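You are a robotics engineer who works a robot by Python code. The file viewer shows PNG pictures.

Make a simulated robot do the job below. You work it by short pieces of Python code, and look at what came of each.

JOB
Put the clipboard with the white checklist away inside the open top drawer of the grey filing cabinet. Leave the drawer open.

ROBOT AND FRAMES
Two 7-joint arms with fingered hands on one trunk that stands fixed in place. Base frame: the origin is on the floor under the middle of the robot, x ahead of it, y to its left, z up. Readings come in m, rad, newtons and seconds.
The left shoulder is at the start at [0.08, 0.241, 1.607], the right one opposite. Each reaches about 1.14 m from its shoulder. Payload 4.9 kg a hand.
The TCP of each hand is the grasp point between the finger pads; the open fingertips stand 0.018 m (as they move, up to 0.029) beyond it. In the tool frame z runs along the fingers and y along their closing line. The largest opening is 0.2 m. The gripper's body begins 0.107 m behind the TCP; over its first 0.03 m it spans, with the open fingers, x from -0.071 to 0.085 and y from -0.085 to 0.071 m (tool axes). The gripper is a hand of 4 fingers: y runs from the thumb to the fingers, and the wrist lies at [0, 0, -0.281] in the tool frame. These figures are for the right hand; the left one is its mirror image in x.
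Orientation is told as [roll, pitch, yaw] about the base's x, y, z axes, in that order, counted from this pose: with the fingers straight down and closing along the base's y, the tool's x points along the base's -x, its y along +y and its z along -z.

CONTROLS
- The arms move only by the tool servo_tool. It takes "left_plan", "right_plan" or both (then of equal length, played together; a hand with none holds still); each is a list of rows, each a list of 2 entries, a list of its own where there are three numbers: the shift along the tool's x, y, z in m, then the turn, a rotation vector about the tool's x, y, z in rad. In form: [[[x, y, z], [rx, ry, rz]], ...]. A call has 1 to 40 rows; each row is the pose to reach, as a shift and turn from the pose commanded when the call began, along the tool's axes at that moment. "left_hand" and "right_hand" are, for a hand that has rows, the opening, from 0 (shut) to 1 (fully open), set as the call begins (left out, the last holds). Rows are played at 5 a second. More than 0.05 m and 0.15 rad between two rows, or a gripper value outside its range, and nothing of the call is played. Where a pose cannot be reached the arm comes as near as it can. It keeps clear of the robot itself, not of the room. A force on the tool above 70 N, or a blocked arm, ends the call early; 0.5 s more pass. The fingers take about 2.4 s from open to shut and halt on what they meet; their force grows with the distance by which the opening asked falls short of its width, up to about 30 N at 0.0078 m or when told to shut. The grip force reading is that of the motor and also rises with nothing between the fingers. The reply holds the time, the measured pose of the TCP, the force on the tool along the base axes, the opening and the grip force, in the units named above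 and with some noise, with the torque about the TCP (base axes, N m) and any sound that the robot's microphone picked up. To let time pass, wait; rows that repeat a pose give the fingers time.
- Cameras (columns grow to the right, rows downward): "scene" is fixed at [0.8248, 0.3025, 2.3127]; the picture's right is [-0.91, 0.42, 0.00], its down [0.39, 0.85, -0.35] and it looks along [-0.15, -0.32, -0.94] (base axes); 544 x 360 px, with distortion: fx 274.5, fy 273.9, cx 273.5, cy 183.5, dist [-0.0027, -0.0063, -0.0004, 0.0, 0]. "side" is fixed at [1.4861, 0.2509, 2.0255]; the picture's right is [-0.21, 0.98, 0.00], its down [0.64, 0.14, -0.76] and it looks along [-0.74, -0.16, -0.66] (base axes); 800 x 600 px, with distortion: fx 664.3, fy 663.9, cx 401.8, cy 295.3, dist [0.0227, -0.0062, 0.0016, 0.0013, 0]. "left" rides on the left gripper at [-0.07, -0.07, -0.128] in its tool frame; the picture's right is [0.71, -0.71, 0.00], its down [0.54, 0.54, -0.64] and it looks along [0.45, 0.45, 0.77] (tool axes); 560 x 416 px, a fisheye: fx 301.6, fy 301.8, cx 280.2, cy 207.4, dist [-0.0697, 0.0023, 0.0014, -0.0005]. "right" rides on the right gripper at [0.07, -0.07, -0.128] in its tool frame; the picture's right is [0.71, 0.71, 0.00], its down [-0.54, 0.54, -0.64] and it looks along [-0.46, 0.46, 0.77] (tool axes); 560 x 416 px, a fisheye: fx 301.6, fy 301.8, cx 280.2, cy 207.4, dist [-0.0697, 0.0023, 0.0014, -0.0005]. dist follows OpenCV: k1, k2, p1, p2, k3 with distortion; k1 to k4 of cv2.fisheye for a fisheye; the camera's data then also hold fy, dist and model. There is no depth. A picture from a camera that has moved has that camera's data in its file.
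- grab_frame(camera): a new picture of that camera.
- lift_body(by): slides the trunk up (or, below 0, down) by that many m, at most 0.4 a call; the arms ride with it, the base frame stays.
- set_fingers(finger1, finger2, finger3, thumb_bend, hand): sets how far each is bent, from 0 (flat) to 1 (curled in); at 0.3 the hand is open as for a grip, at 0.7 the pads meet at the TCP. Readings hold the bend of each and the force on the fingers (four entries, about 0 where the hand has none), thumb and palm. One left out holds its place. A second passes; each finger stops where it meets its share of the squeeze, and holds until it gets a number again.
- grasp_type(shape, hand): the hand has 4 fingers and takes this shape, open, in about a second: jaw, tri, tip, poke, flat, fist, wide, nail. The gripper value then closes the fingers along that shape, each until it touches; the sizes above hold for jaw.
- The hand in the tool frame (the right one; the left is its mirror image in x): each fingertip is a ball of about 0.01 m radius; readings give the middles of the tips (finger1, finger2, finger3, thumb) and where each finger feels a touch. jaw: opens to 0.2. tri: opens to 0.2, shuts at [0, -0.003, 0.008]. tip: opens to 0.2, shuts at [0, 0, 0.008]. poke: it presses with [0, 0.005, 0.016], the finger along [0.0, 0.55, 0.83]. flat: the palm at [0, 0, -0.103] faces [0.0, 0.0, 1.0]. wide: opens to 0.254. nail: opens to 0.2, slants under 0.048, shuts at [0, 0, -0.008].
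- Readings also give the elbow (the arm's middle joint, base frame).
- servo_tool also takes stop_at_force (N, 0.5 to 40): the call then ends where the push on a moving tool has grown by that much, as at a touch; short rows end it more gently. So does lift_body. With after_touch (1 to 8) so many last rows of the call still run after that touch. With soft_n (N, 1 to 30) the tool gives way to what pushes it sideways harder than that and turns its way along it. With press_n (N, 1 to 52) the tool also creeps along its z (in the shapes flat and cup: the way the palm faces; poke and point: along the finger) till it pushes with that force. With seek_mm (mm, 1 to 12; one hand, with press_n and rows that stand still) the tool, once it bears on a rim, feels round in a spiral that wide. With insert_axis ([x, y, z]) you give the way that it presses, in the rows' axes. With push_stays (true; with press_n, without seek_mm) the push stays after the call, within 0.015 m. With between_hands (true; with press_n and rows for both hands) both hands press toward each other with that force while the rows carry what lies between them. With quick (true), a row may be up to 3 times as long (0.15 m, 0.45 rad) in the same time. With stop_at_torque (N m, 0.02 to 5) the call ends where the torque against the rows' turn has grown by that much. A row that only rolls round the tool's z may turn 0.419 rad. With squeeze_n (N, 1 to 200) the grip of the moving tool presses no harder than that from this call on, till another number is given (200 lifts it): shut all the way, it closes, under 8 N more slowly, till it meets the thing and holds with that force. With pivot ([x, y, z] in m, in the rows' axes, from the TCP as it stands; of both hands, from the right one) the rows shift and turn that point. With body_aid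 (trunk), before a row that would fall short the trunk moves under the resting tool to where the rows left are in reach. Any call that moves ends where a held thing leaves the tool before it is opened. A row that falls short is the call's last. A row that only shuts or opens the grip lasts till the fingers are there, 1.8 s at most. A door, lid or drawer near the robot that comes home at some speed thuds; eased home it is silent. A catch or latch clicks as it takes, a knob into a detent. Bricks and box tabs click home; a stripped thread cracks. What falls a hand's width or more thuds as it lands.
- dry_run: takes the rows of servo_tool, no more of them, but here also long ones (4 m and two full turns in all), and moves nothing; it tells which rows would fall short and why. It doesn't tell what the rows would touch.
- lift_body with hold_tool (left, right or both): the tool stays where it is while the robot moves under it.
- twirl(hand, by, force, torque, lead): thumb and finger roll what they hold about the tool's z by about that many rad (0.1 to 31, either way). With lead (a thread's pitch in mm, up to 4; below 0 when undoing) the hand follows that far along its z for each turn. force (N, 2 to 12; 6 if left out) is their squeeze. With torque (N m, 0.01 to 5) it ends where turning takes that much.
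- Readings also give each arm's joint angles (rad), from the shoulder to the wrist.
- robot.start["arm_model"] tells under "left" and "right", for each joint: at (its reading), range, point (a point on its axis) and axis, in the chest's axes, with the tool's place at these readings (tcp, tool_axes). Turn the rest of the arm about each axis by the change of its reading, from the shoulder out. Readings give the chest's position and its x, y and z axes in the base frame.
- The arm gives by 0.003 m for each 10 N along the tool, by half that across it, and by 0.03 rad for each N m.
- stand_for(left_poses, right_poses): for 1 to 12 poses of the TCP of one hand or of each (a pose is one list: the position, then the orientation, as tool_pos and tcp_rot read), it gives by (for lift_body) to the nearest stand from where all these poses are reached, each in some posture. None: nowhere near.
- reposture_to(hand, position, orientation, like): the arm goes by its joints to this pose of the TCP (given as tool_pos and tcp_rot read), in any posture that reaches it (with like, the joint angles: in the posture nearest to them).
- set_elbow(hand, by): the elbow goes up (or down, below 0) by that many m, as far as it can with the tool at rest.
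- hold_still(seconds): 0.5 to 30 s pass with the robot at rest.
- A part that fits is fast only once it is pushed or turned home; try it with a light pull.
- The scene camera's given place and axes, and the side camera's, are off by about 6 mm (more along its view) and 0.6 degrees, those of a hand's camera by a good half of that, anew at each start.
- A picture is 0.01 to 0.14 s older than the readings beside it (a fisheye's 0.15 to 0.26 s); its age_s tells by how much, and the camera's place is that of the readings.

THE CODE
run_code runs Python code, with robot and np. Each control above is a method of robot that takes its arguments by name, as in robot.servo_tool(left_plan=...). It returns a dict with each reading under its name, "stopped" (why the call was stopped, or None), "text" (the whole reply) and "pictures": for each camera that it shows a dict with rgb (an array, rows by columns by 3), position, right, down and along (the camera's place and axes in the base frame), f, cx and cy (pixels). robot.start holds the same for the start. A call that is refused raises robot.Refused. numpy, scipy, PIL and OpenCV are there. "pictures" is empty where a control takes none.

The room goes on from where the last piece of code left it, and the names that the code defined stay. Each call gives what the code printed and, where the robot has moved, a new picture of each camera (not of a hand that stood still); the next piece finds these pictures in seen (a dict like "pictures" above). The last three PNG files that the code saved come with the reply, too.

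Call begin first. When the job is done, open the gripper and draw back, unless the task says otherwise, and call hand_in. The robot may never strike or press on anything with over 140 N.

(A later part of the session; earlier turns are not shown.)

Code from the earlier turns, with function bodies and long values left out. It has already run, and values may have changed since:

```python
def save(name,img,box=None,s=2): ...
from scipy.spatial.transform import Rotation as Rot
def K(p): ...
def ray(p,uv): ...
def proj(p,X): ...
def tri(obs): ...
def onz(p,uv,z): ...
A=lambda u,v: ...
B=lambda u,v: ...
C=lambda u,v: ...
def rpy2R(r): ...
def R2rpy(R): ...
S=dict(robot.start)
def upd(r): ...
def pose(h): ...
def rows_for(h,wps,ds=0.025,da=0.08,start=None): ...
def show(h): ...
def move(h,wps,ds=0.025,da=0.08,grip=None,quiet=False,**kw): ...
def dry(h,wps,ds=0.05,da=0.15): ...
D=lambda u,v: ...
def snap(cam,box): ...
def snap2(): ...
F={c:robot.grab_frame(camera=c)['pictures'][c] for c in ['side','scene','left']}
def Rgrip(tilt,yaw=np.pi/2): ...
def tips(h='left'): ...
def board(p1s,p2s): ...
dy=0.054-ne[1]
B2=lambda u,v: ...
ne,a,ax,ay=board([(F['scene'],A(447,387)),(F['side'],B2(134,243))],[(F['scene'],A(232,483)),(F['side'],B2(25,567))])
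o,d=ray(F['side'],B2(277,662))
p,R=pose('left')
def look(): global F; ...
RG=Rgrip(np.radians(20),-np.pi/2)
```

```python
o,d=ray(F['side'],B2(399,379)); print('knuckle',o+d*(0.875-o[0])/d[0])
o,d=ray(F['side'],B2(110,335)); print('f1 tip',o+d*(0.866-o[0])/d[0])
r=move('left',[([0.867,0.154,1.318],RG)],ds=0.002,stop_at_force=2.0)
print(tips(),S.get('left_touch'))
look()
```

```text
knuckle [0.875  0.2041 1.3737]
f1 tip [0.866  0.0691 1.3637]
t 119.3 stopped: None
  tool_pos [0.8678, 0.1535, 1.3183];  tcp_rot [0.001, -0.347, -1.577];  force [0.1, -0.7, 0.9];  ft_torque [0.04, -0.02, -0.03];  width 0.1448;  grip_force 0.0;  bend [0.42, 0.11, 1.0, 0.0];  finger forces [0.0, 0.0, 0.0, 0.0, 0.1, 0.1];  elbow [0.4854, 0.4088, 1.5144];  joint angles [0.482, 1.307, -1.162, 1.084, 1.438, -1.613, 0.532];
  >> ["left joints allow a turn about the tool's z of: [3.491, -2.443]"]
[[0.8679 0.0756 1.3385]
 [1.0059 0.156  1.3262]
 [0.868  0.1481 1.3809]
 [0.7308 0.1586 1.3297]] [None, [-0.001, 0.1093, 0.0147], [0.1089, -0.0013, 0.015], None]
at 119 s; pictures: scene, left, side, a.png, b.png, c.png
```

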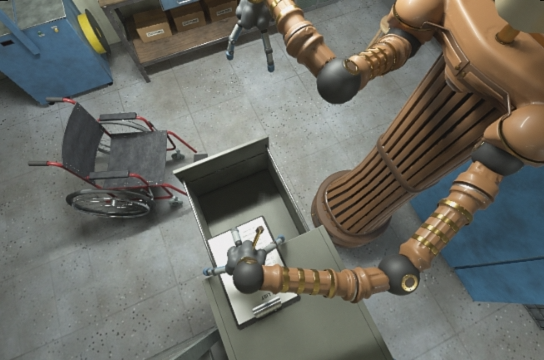

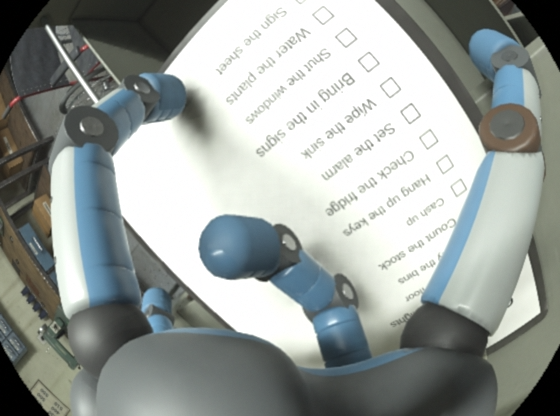

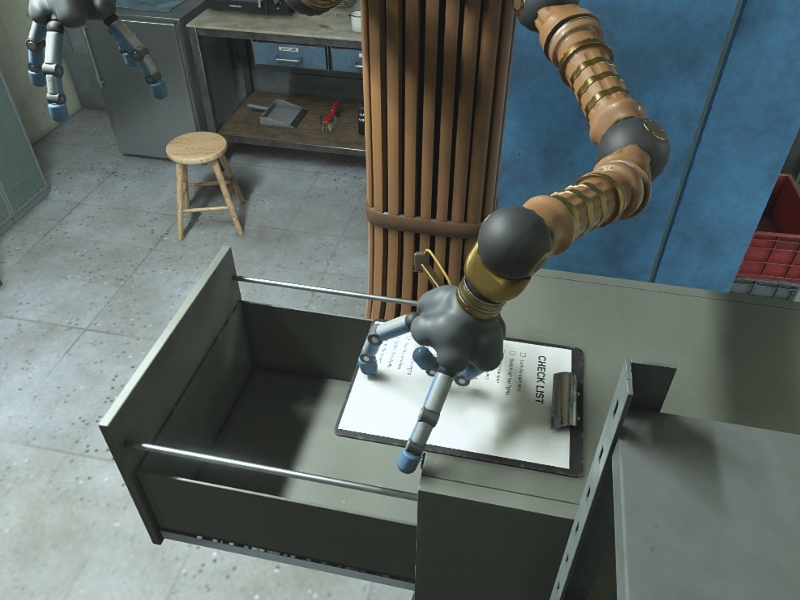

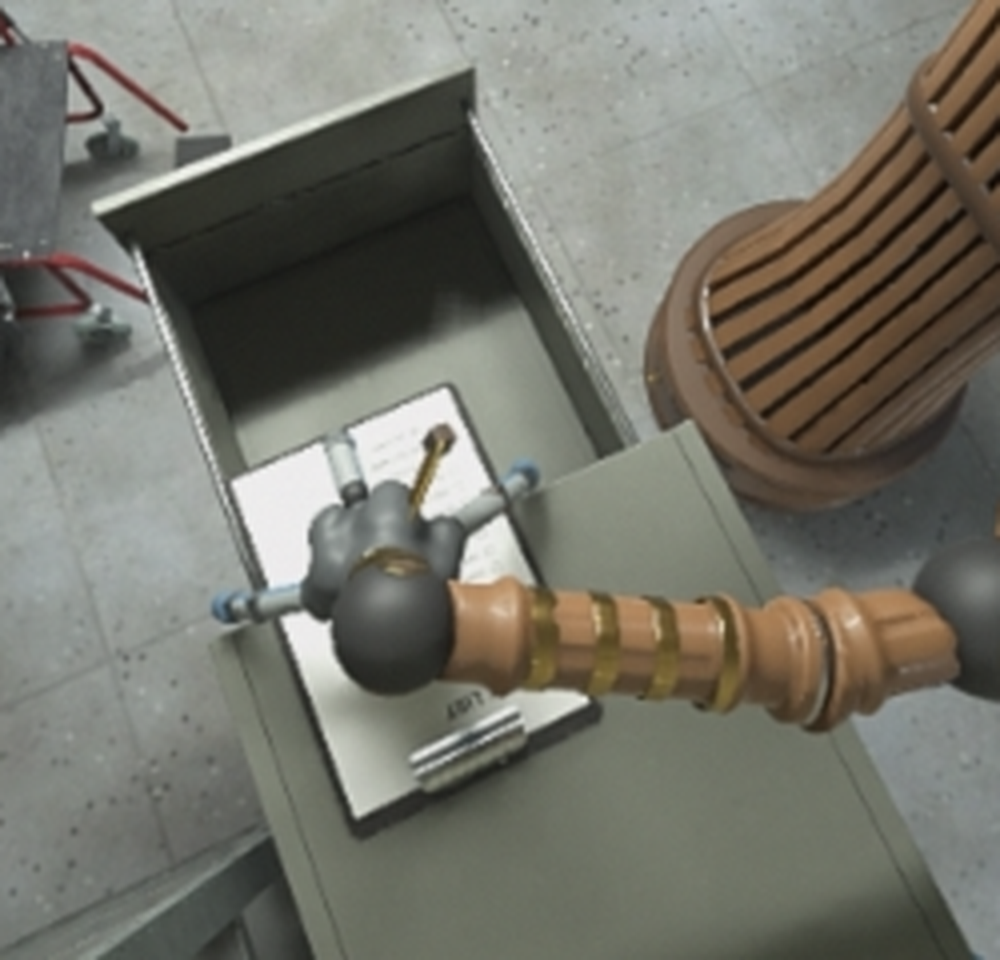

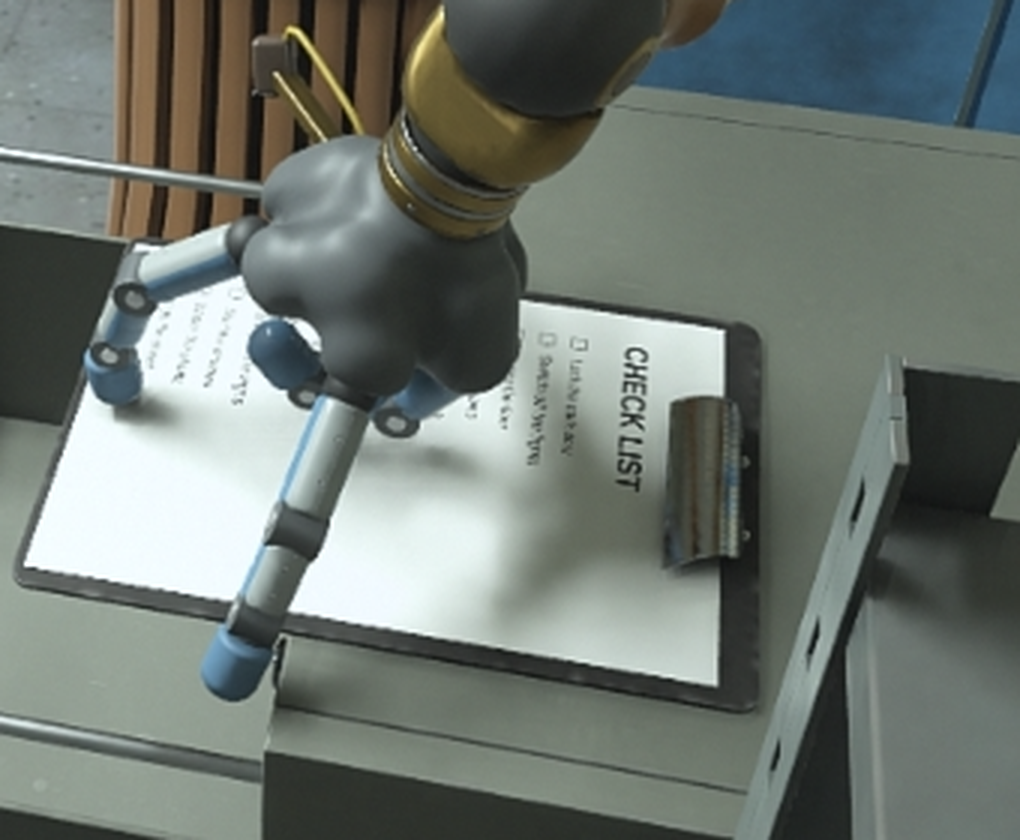

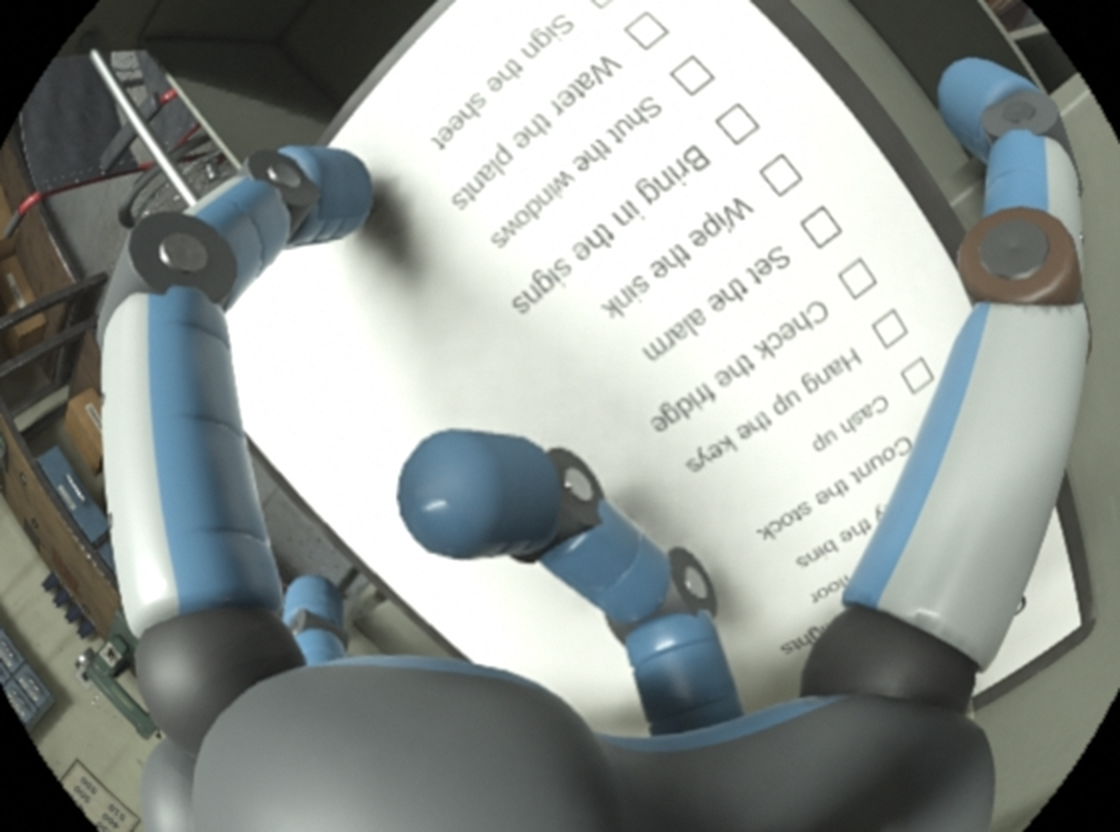

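```python
r=move('left',[([0.867,0.154,1.316],RG)],ds=0.001,stop_at_force=2.0,quiet=True)
def fing():
    show('left');print('tool tips',S['left_fingertips']);print(tips());print('touch',last.get('left_touch'))
last=upd(robot.set_fingers(finger2=0.18,thumb_bend=0.18,hand='left'));fing()
last=upd(robot.set_fingers(finger2=0.40,thumb_bend=0.40,hand='left'));fing()
last=upd(robot.hold_still(seconds=1.0));fing()
look()
```

```text
t 121.7 stopped: None
  tool_pos [0.8681, 0.1537, 1.3161];  tcp_rot [-0.009, -0.351, -1.568];  force [0.6, 0.2, 0.9];  ft_torque [0.02, -0.02, -0.02];  width 0.1365;  grip_force 0.9;  bend [0.42, 0.17, 1.0, 0.24];  finger forces [0.1, 1.1, 0.1, 0.0, 0.1, 0.1];  elbow [0.4834, 0.4098, 1.5153];  joint angles [0.478, 1.304, -1.159, 1.072, 1.442, -1.614, 0.531];
tool tips [[-0.0801, 0.0006, 0.0075], [-0.0003, 0.1293, -0.0022], [-0.0264, 0.0003, -0.057], [-0.0002, -0.1283, 0.0001]]
[[0.8689 0.0759 1.3366]
 [0.9974 0.1541 1.3172]
 [0.8689 0.1485 1.3787]
 [0.7398 0.1535 1.3172]]
touch [None, [0.0001, 0.1171, -0.0093], None, None]
t 123.1 stopped: None
  tool_pos [0.8676, 0.1524, 1.3177];  tcp_rot [-0.011, -0.351, -1.566];  force [-1.9, 0.6, 7.1];  ft_torque [0.0, 0.24, 0.06];  width 0.1291;  grip_force 14.9;  bend [0.42, 0.17, 1.0, 0.32];  finger forces [0.1, 13.9, 0.1, 0.0, 15.9, 0.0];  elbow [0.4834, 0.4098, 1.5153];  joint angles [0.478, 1.306, -1.157, 1.07, 1.443, -1.618, 0.532];
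tool tips [[-0.0801, 0.0006, 0.0075], [-0.0003, 0.1293, -0.0022], [-0.0264, 0.0003, -0.057], [0.0002, -0.1198, 0.0031]]
[[0.8685 0.0746 1.3382]
 [0.9969 0.153  1.3185]
 [0.8686 0.1472 1.3803]
 [0.7478 0.1514 1.316 ]]
touch [None, [0.0002, 0.12, -0.0076], None, [0.0005, -0.1082, -0.0061]]
t 124.1 stopped: None
  tool_pos [0.8677, 0.1525, 1.3178];  tcp_rot [-0.009, -0.351, -1.566];  force [-1.4, 0.1, 5.9];  ft_torque [-0.01, 0.28, 0.04];  width 0.1292;  grip_force 14.6;  bend [0.42, 0.18, 1.0, 0.32];  finger forces [0.1, 14.3, 0.1, 0.0, 15.9, 0.0];  elbow [0.4834, 0.4098, 1.5153];  joint angles [0.478, 1.306, -1.157, 1.072, 1.443, -1.616, 0.534];
tool tips [[-0.0801, 0.0006, 0.0075], [-0.0003, 0.1293, -0.0022], [-0.0264, 0.0003, -0.057], [0.0002, -0.1198, 0.0031]]
[[0.8686 0.0747 1.3383]
 [0.997  0.1532 1.3189]
 [0.8685 0.1473 1.3804]
 [0.7479 0.1514 1.3158]]
touch [None, [0.0, 0.1196, -0.008], None, [0.0008, -0.1086, -0.0053]]
at 124 s; pictures: scene, left, side, a.png, b.png, c.png
```

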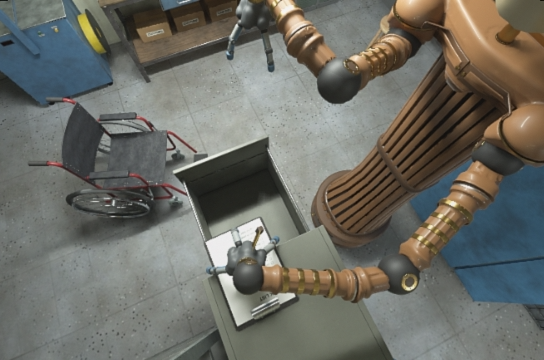

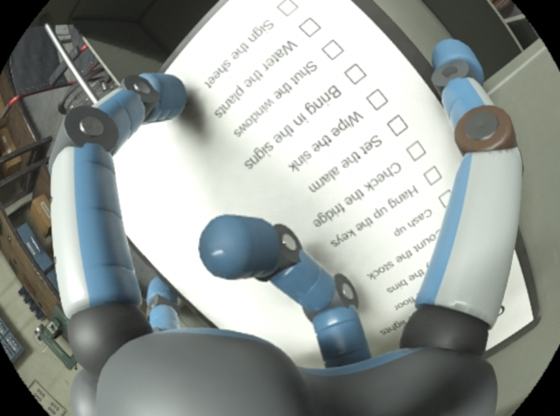

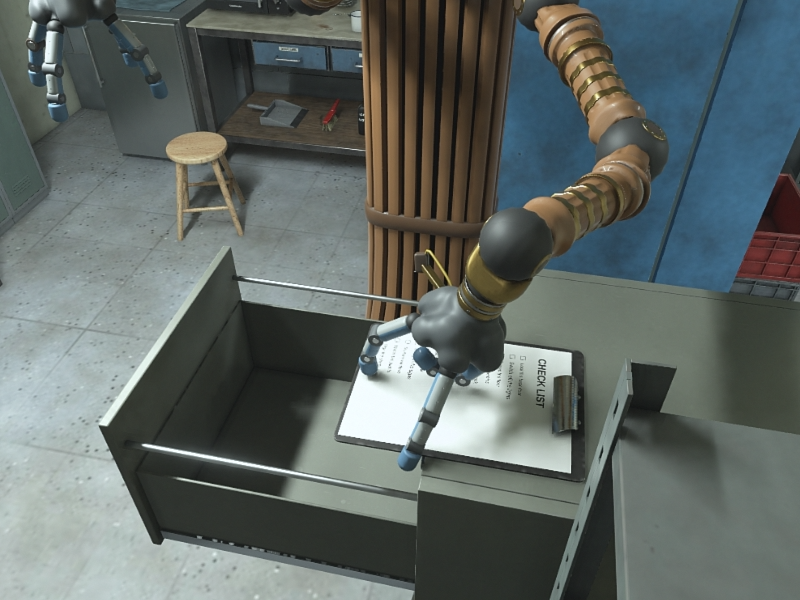

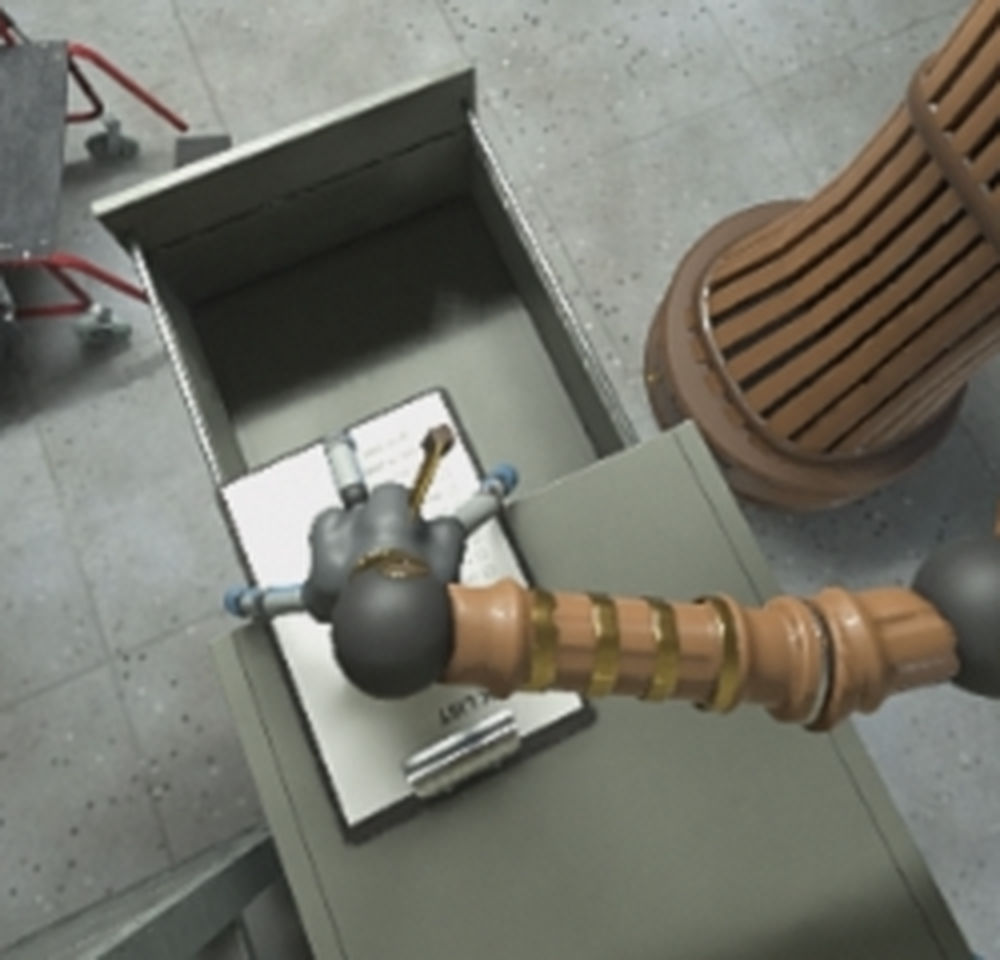

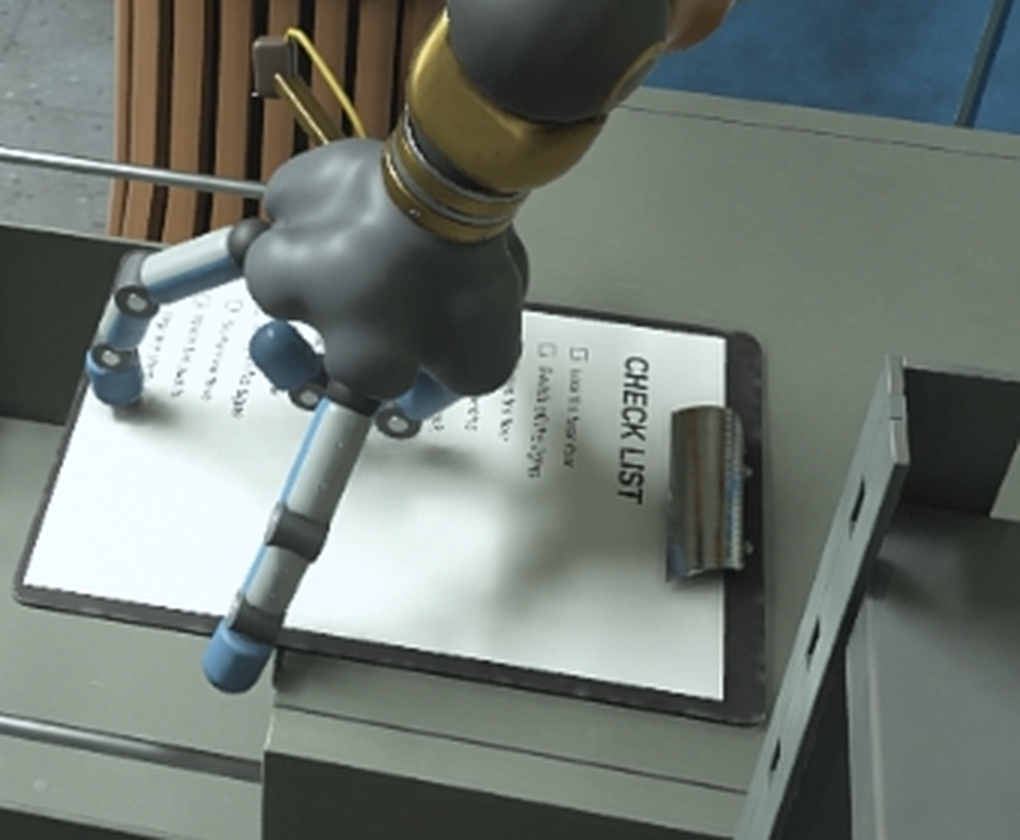

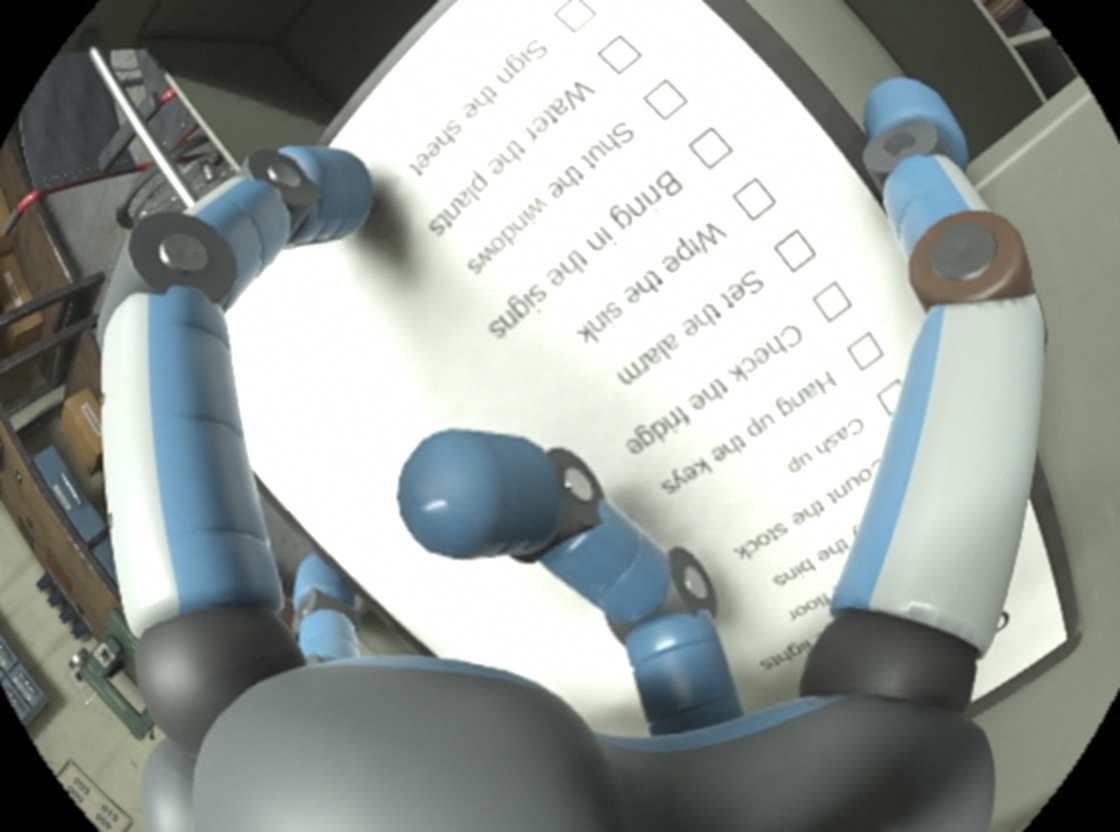

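```python
p,R=pose('left')
last=move('left',[(p+[0,0,0.015],R)],ds=0.0015,quiet=True);fing()
last=upd(robot.hold_still(seconds=2.0));fing()
look()
```

```text
t 126.5 stopped: None
  tool_pos [0.8664, 0.1533, 1.3322];  tcp_rot [0.01, -0.354, -1.576];  force [-1.5, -0.1, 5.8];  ft_torque [-0.05, -0.16, -0.03];  width 0.1181;  grip_force 9.6;  bend [0.42, 0.24, 1.0, 0.34];  finger forces [0.0, 10.0, 0.1, 0.0, 8.6, 0.0];  elbow [0.4853, 0.4113, 1.5197];  joint angles [0.487, 1.314, -1.147, 1.101, 1.44, -1.623, 0.546];
tool tips [[-0.0801, 0.0006, 0.0075], [-0.0001, 0.1195, 0.0038], [-0.0264, 0.0003, -0.057], [0.0002, -0.1074, 0.0088]]
[[0.8667 0.0756 1.3529]
 [0.9859 0.1517 1.3298]
 [0.8661 0.1483 1.3948]
 [0.7591 0.1506 1.3229]]
touch [None, [0.0033, 0.1245, 0.0102], None, [0.0009, -0.0999, 0.0092]]
t 128.5 stopped: None
  tool_pos [0.8662, 0.1532, 1.3323];  tcp_rot [0.003, -0.355, -1.573];  force [-2.8, -0.9, 4.8];  ft_torque [0.01, -0.1, -0.03];  width 0.115;  grip_force 11.9;  bend [0.42, 0.21, 1.0, 0.42];  finger forces [0.0, 12.5, 0.1, 0.0, 11.5, 0.0];  elbow [0.4849, 0.4116, 1.5204];  joint angles [0.483, 1.316, -1.145, 1.093, 1.443, -1.628, 0.545];
tool tips [[-0.0801, 0.0006, 0.0075], [0.0012, 0.1229, 0.0025], [-0.0264, 0.0003, -0.057], [0.0002, -0.1017, 0.0089]]
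[[0.8667 0.0755 1.3531]
 [0.9891 0.1533 1.3299]
 [0.8663 0.1483 1.3949]
 [0.7645 0.1504 1.3236]]
touch [None, [0.0043, 0.1286, 0.0079], None, [0.0012, -0.095, 0.0091]]
at 128 s; pictures: scene, left, side, a.png, b.png, c.png
```

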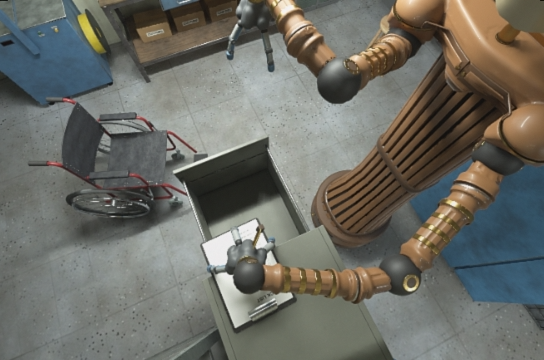

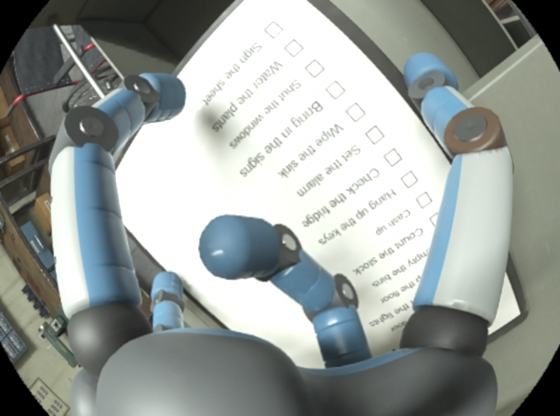

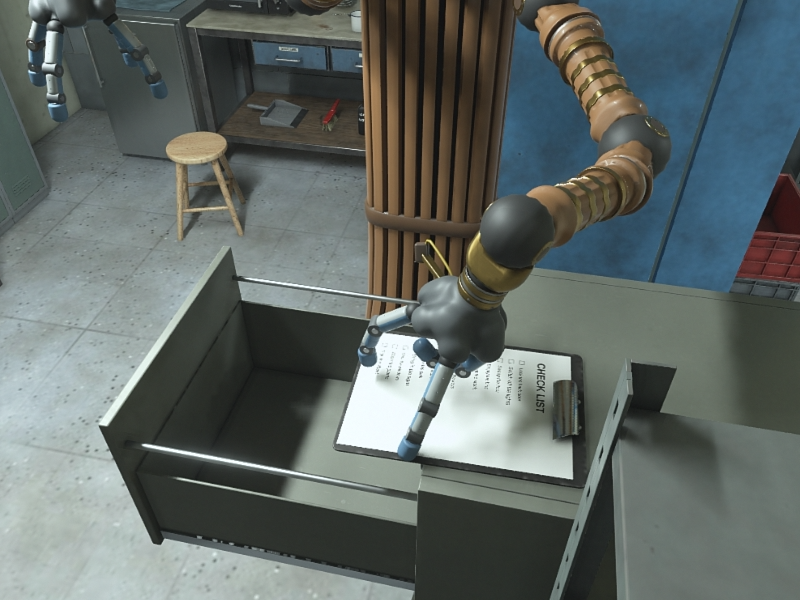

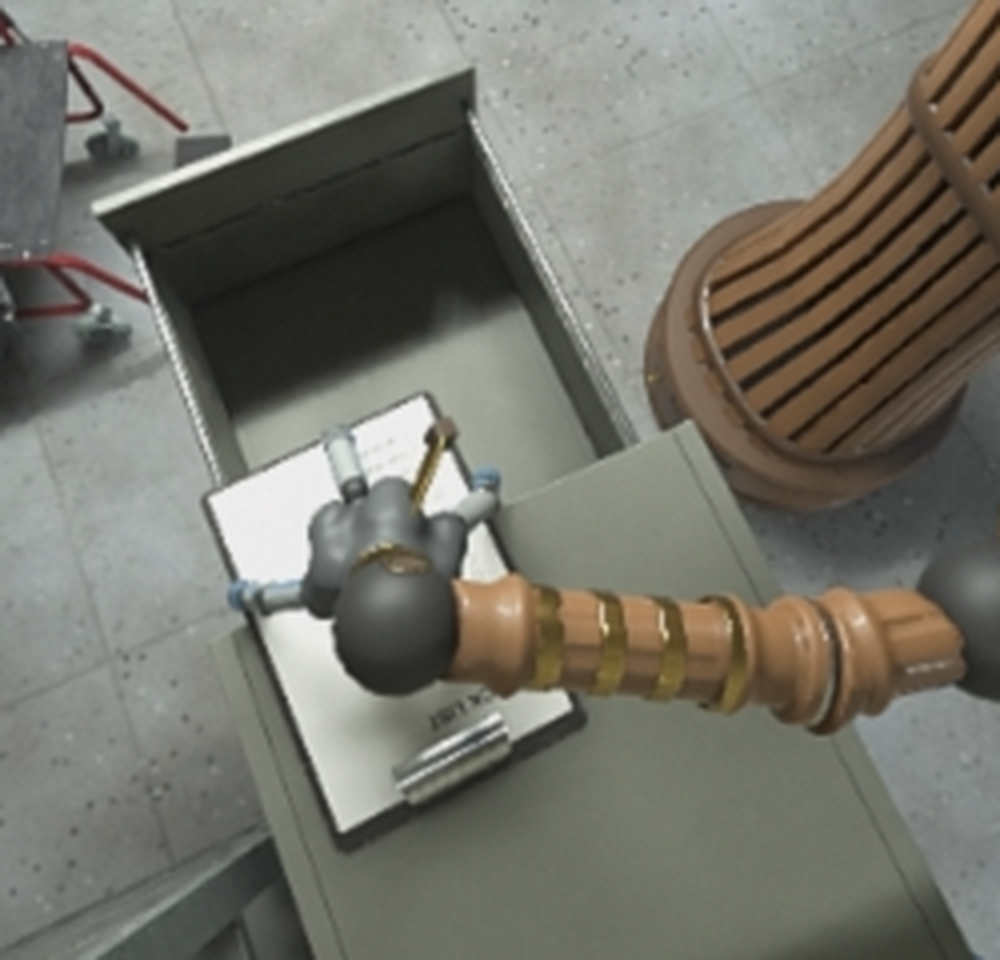

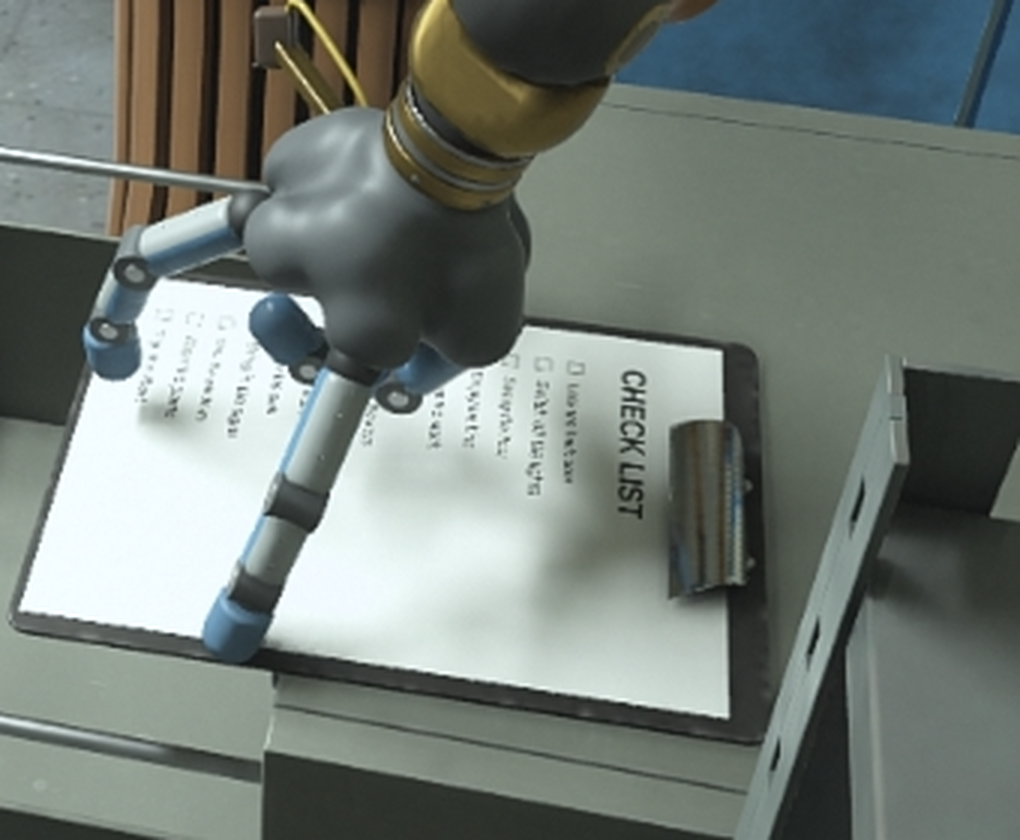

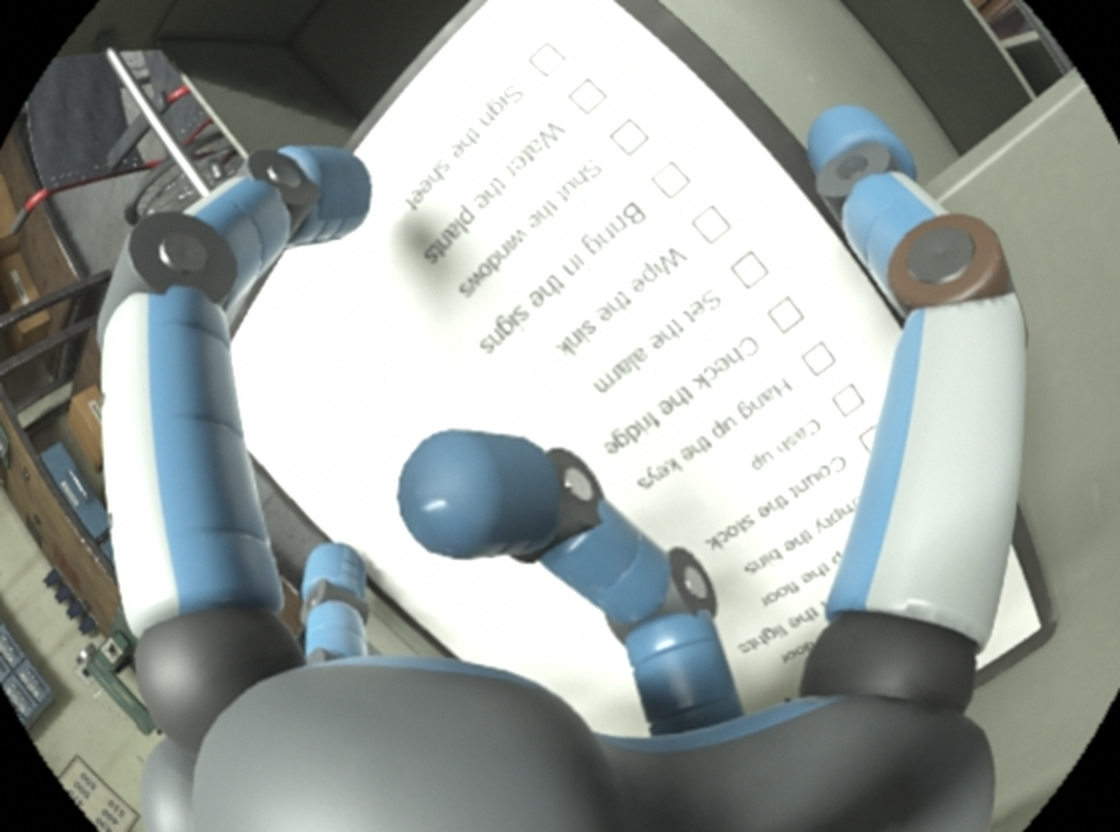

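```python
last=upd(robot.set_fingers(finger2=0.08,thumb_bend=0.12,hand='left'));fing()
p,R=pose('left')
last=move('left',[(p+[0,0,0.08],R)],ds=0.008,quiet=True);fing()
look()
```

```text
t 129.7 stopped: None
  tool_pos [0.8663, 0.1528, 1.3306];  tcp_rot [-0.002, -0.352, -1.57];  force [0.1, 0.8, -0.5];  ft_torque [0.0, 0.0, -0.02];  width 0.1508;  grip_force 0.0;  bend [0.42, 0.1, 1.0, 0.12];  finger forces [0.1, 0.0, 0.1, 0.0, 0.0, 0.0];  elbow [0.4847, 0.4092, 1.5165];  joint angles [0.482, 1.316, -1.147, 1.089, 1.443, -1.628, 0.545];
tool tips [[-0.0801, 0.0006, 0.0075], [-0.0001, 0.1394, -0.0104], [-0.0264, 0.0003, -0.057], [-0.0003, -0.144, -0.0119]]
[[0.8669 0.075  1.3512]
 [1.0057 0.1563 1.3401]
 [0.8667 0.1477 1.3932]
 [0.7223 0.1566 1.3421]]
touch None
t 132.4 stopped: None
  tool_pos [0.8664, 0.1533, 1.4098];  tcp_rot [-0.001, -0.352, -1.57];  force [0.2, -0.3, 0.1];  ft_torque [0.02, 0.02, 0.03];  width 0.1501;  grip_force 0.0;  bend [0.42, 0.1, 1.0, 0.15];  finger forces [0.1, 0.1, 0.0, 0.0, 0.1, 0.0];  elbow [0.4898, 0.4095, 1.5616];  joint angles [0.471, 1.408, -1.1, 1.082, 1.497, -1.709, 0.581];
tool tips [[-0.0801, 0.0006, 0.0075], [-0.0001, 0.1394, -0.0104], [-0.0264, 0.0003, -0.057], [-0.0004, -0.1434, -0.0107]]
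[[0.8671 0.0755 1.4304]
 [1.0058 0.1569 1.4195]
 [0.8668 0.1482 1.4724]
 [0.723  0.1565 1.4201]]
touch None
at 132 s; pictures: scene, left, side, a.png, b.png, c.png
```

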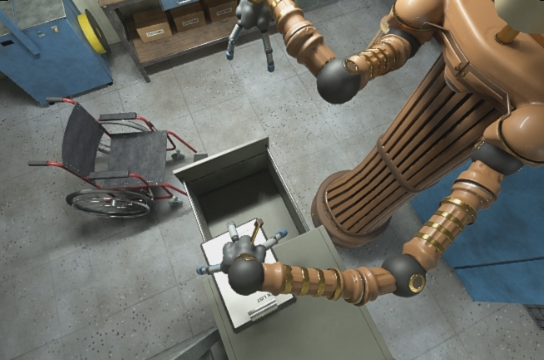

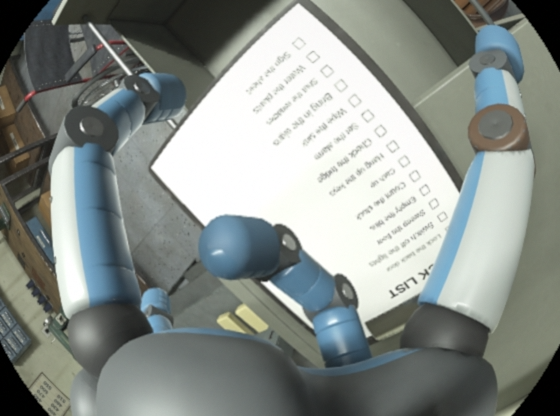

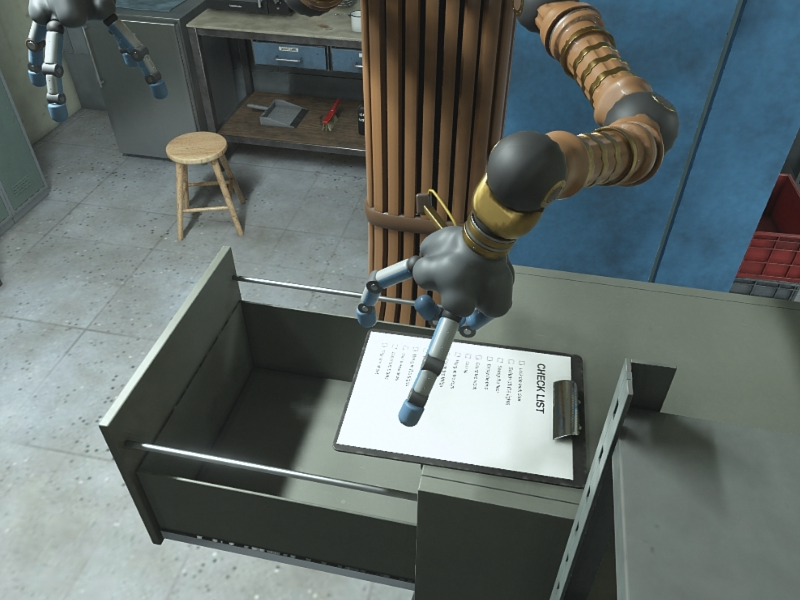

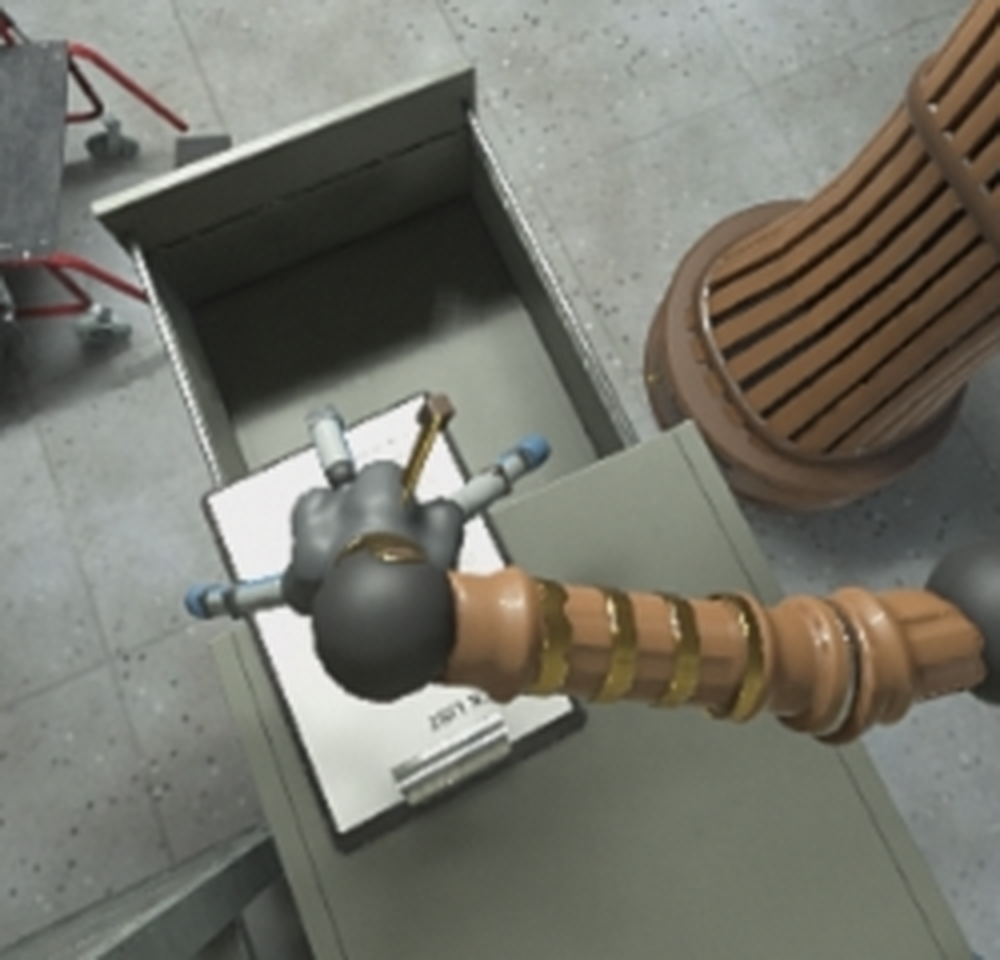

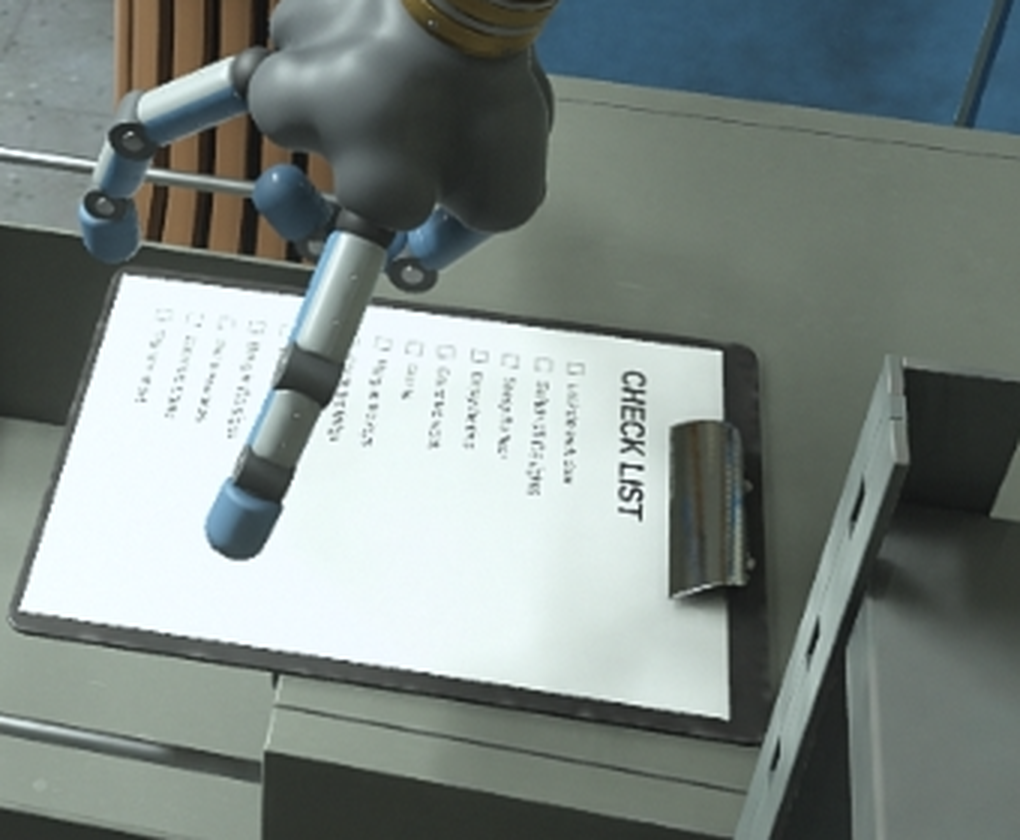

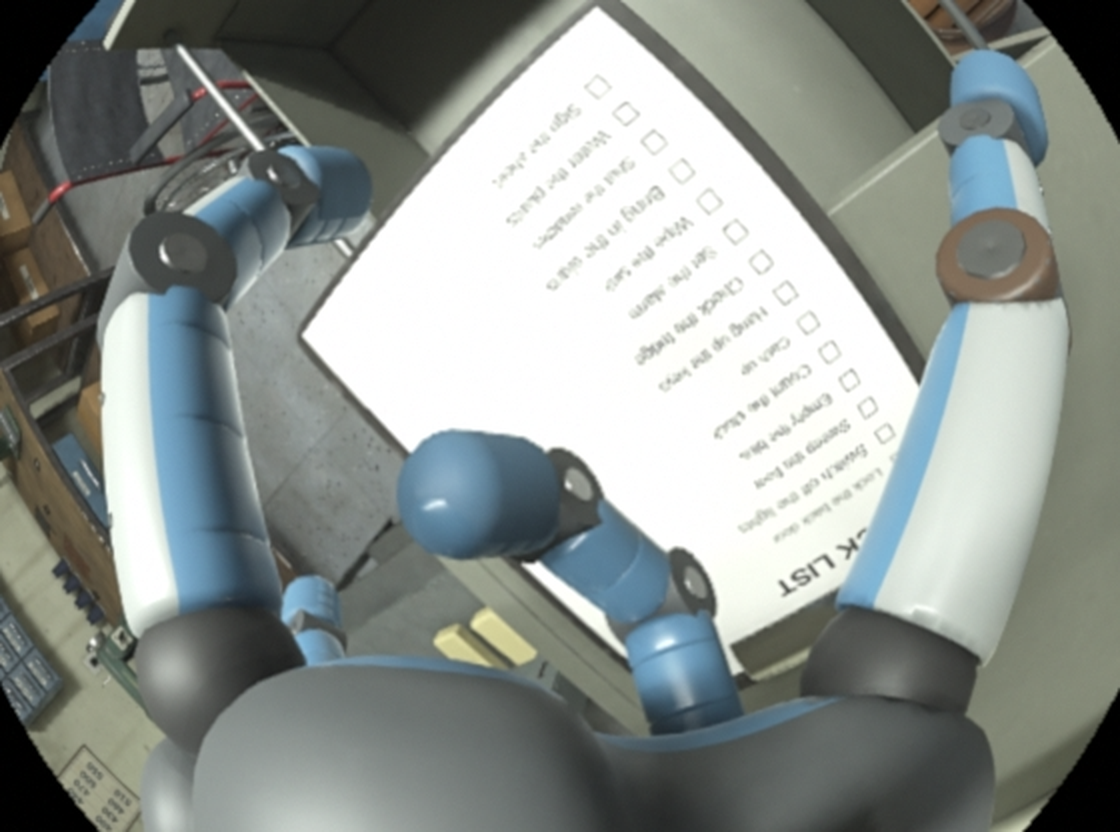

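```python
ne,a,ax,ay=board([(F['side'],B2(120,274)),(F['left'],D(597,7))],[(F['scene'],A(207,498)),(F['side'],B2(20,611)),(F['left'],D(304,335))])
last=move('left',[([0.80,0.30,1.55],rpy2R([0,0,-np.pi/2])),([0.66,0.50,1.60],rpy2R([0,0,-np.pi/2]))],ds=0.03,da=0.08)
upd(robot.grasp_type(shape='jaw',hand='left'))
AM=robot.start['arm_model']
def fk(h,q,chest=None):
    m=AM[h]; Rm=np.eye(3); t=np.zeros(3); pts=[]
    for i in range(7):
        pt=np.array(m['point'][i]); axx=np.array(m['axis'][i]); axx=axx/np.linalg.norm(axx)
        pts.append(Rm@pt+t)
        Ri=Rot.from_rotvec(axx*(q[i]-m['at'][i])).as_matrix()
        t=t+Rm@(pt-Ri@pt); Rm=Rm@Ri
    cp=np.array(S['chest position']) if chest is None else chest; CA=np.array(S['chest axes']).T
    return cp+CA@(Rm@np.array(m['tcp'])+t), CA@Rm@np.array(m['tool_axes']).T, [cp+CA@x for x in pts]
print(fk('right',S['right_joint angles'])[:2],pose('right'))
from scipy.optimize import least_squares
def ik(h,p,R,q0,w=0.01,chest=None,elbow_up=0.0):
    lo,hi=np.array(AM[h]['range']).T
    def f(q):
        P,RR,pts=fk(h,q,chest)
        return np.r_[(P-p)*10,Rot.from_matrix(RR@R.T).as_rotvec()*3,w*(q-q0),elbow_up*(2.2-pts[3][2])]
    s=least_squares(f,np.clip(q0,lo+.03,hi-.03),bounds=(lo+.02,hi-.02))
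    P,RR,pts=fk(h,s.x,chest); return s.x,np.linalg.norm(P-p),np.linalg.norm(Rot.from_matrix(RR@R.T).as_rotvec()),pts
def Rb(beta,yaw=0.):
    b=np.radians(beta); return Rot.from_rotvec([0,0,yaw]).as_matrix()@np.array([[1,0,0],[0,-np.sin(b),-np.cos(b)],[0,np.cos(b),-np.sin(b)]]).T
path=[([0.89,-0.02,1.36],20),([0.89,0.085,1.325],20),([0.80,0.06,1.58],25),([0.80,-0.03,1.40],25),([0.80,0.04,1.20],35),([0.80,-0.02,1.10],52),([0.80,-0.04,1.02],63),([0.80,-0.09,1.02],80)]
rng=np.random.default_rng(0); lo,hi=np.array(AM['right']['range']).T
sols=[]
for k in range(30):
    q,e1,e2,pts=ik('right',np.array(path[0][0]),Rb(path[0][1]),rng.uniform(lo,hi),w=0.001,elbow_up=0.05)
    if e1<0.002 and e2<0.01 and not any(np.abs(q-s).max()<0.2 for s in sols): sols.append(q); print(q,pts[3])
```

```text
p1 [0.7858 0.0545 1.3235] p2 [0.9951 0.0618 1.3235] yaw 1.9896904910335276 near-edge mid [0.8905 0.0551 1.3235]
t 136.3 stopped: None
  tool_pos [0.6603, 0.5018, 1.6012];  tcp_rot [0.001, 0.0, -1.568];  force [-0.4, 0.4, -0.4];  ft_torque [0.0, -0.02, -0.06];  width 0.1501;  grip_force 0.1;  bend [0.42, 0.1, 1.0, 0.15];  finger forces [0.0, 0.1, 0.1, 0.0, 0.1, 0.0];  elbow [0.279, 0.6152, 1.7522];  joint angles [1.18, 1.866, -1.278, 1.504, 1.855, -1.868, 0.414];
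  >> ["left joints allow a turn about the tool's z of: [3.316, -2.618]"]
(array([ 0.5248, -0.4781,  1.5647]), array([[-1.    , -0.0021,  0.0031],
       [-0.0021,  1.    , -0.0007],
       [-0.0031, -0.0007, -1.    ]])) (array([ 0.5308, -0.4756,  1.5634]), array([[-1.   , -0.   , -0.003],
       [ 0.   ,  1.   , -0.002],
       [ 0.003, -0.002, -1.   ]]))
[ 0.4361  1.4231 -1.7152  0.7923  2.8423 -1.1586  1.4921] [ 0.4979 -0.3904  1.5407]
[-0.2784  1.1698  1.0387  0.7915 -2.8423  1.9503 -1.6496] [ 0.494  -0.1598  1.4571]
[-0.1609  1.6954  2.5456  0.7927 -1.3342 -1.6553  0.9733] [ 0.5264 -0.1921  1.634 ]
[ 0.2665  1.6949 -2.5456  0.7917  0.661   1.2221 -2.0164] [ 0.5188 -0.3366  1.6338]
[-0.1607  1.695   2.5456  0.792   1.8074  1.6555 -2.1681] [ 0.5264 -0.1922  1.6339]
[ 0.2666  1.6953 -2.5456  0.7926 -2.4805 -1.2215  1.125 ] [ 0.5187 -0.3367  1.634 ]
at 137 s; pictures: scene, left, side
```

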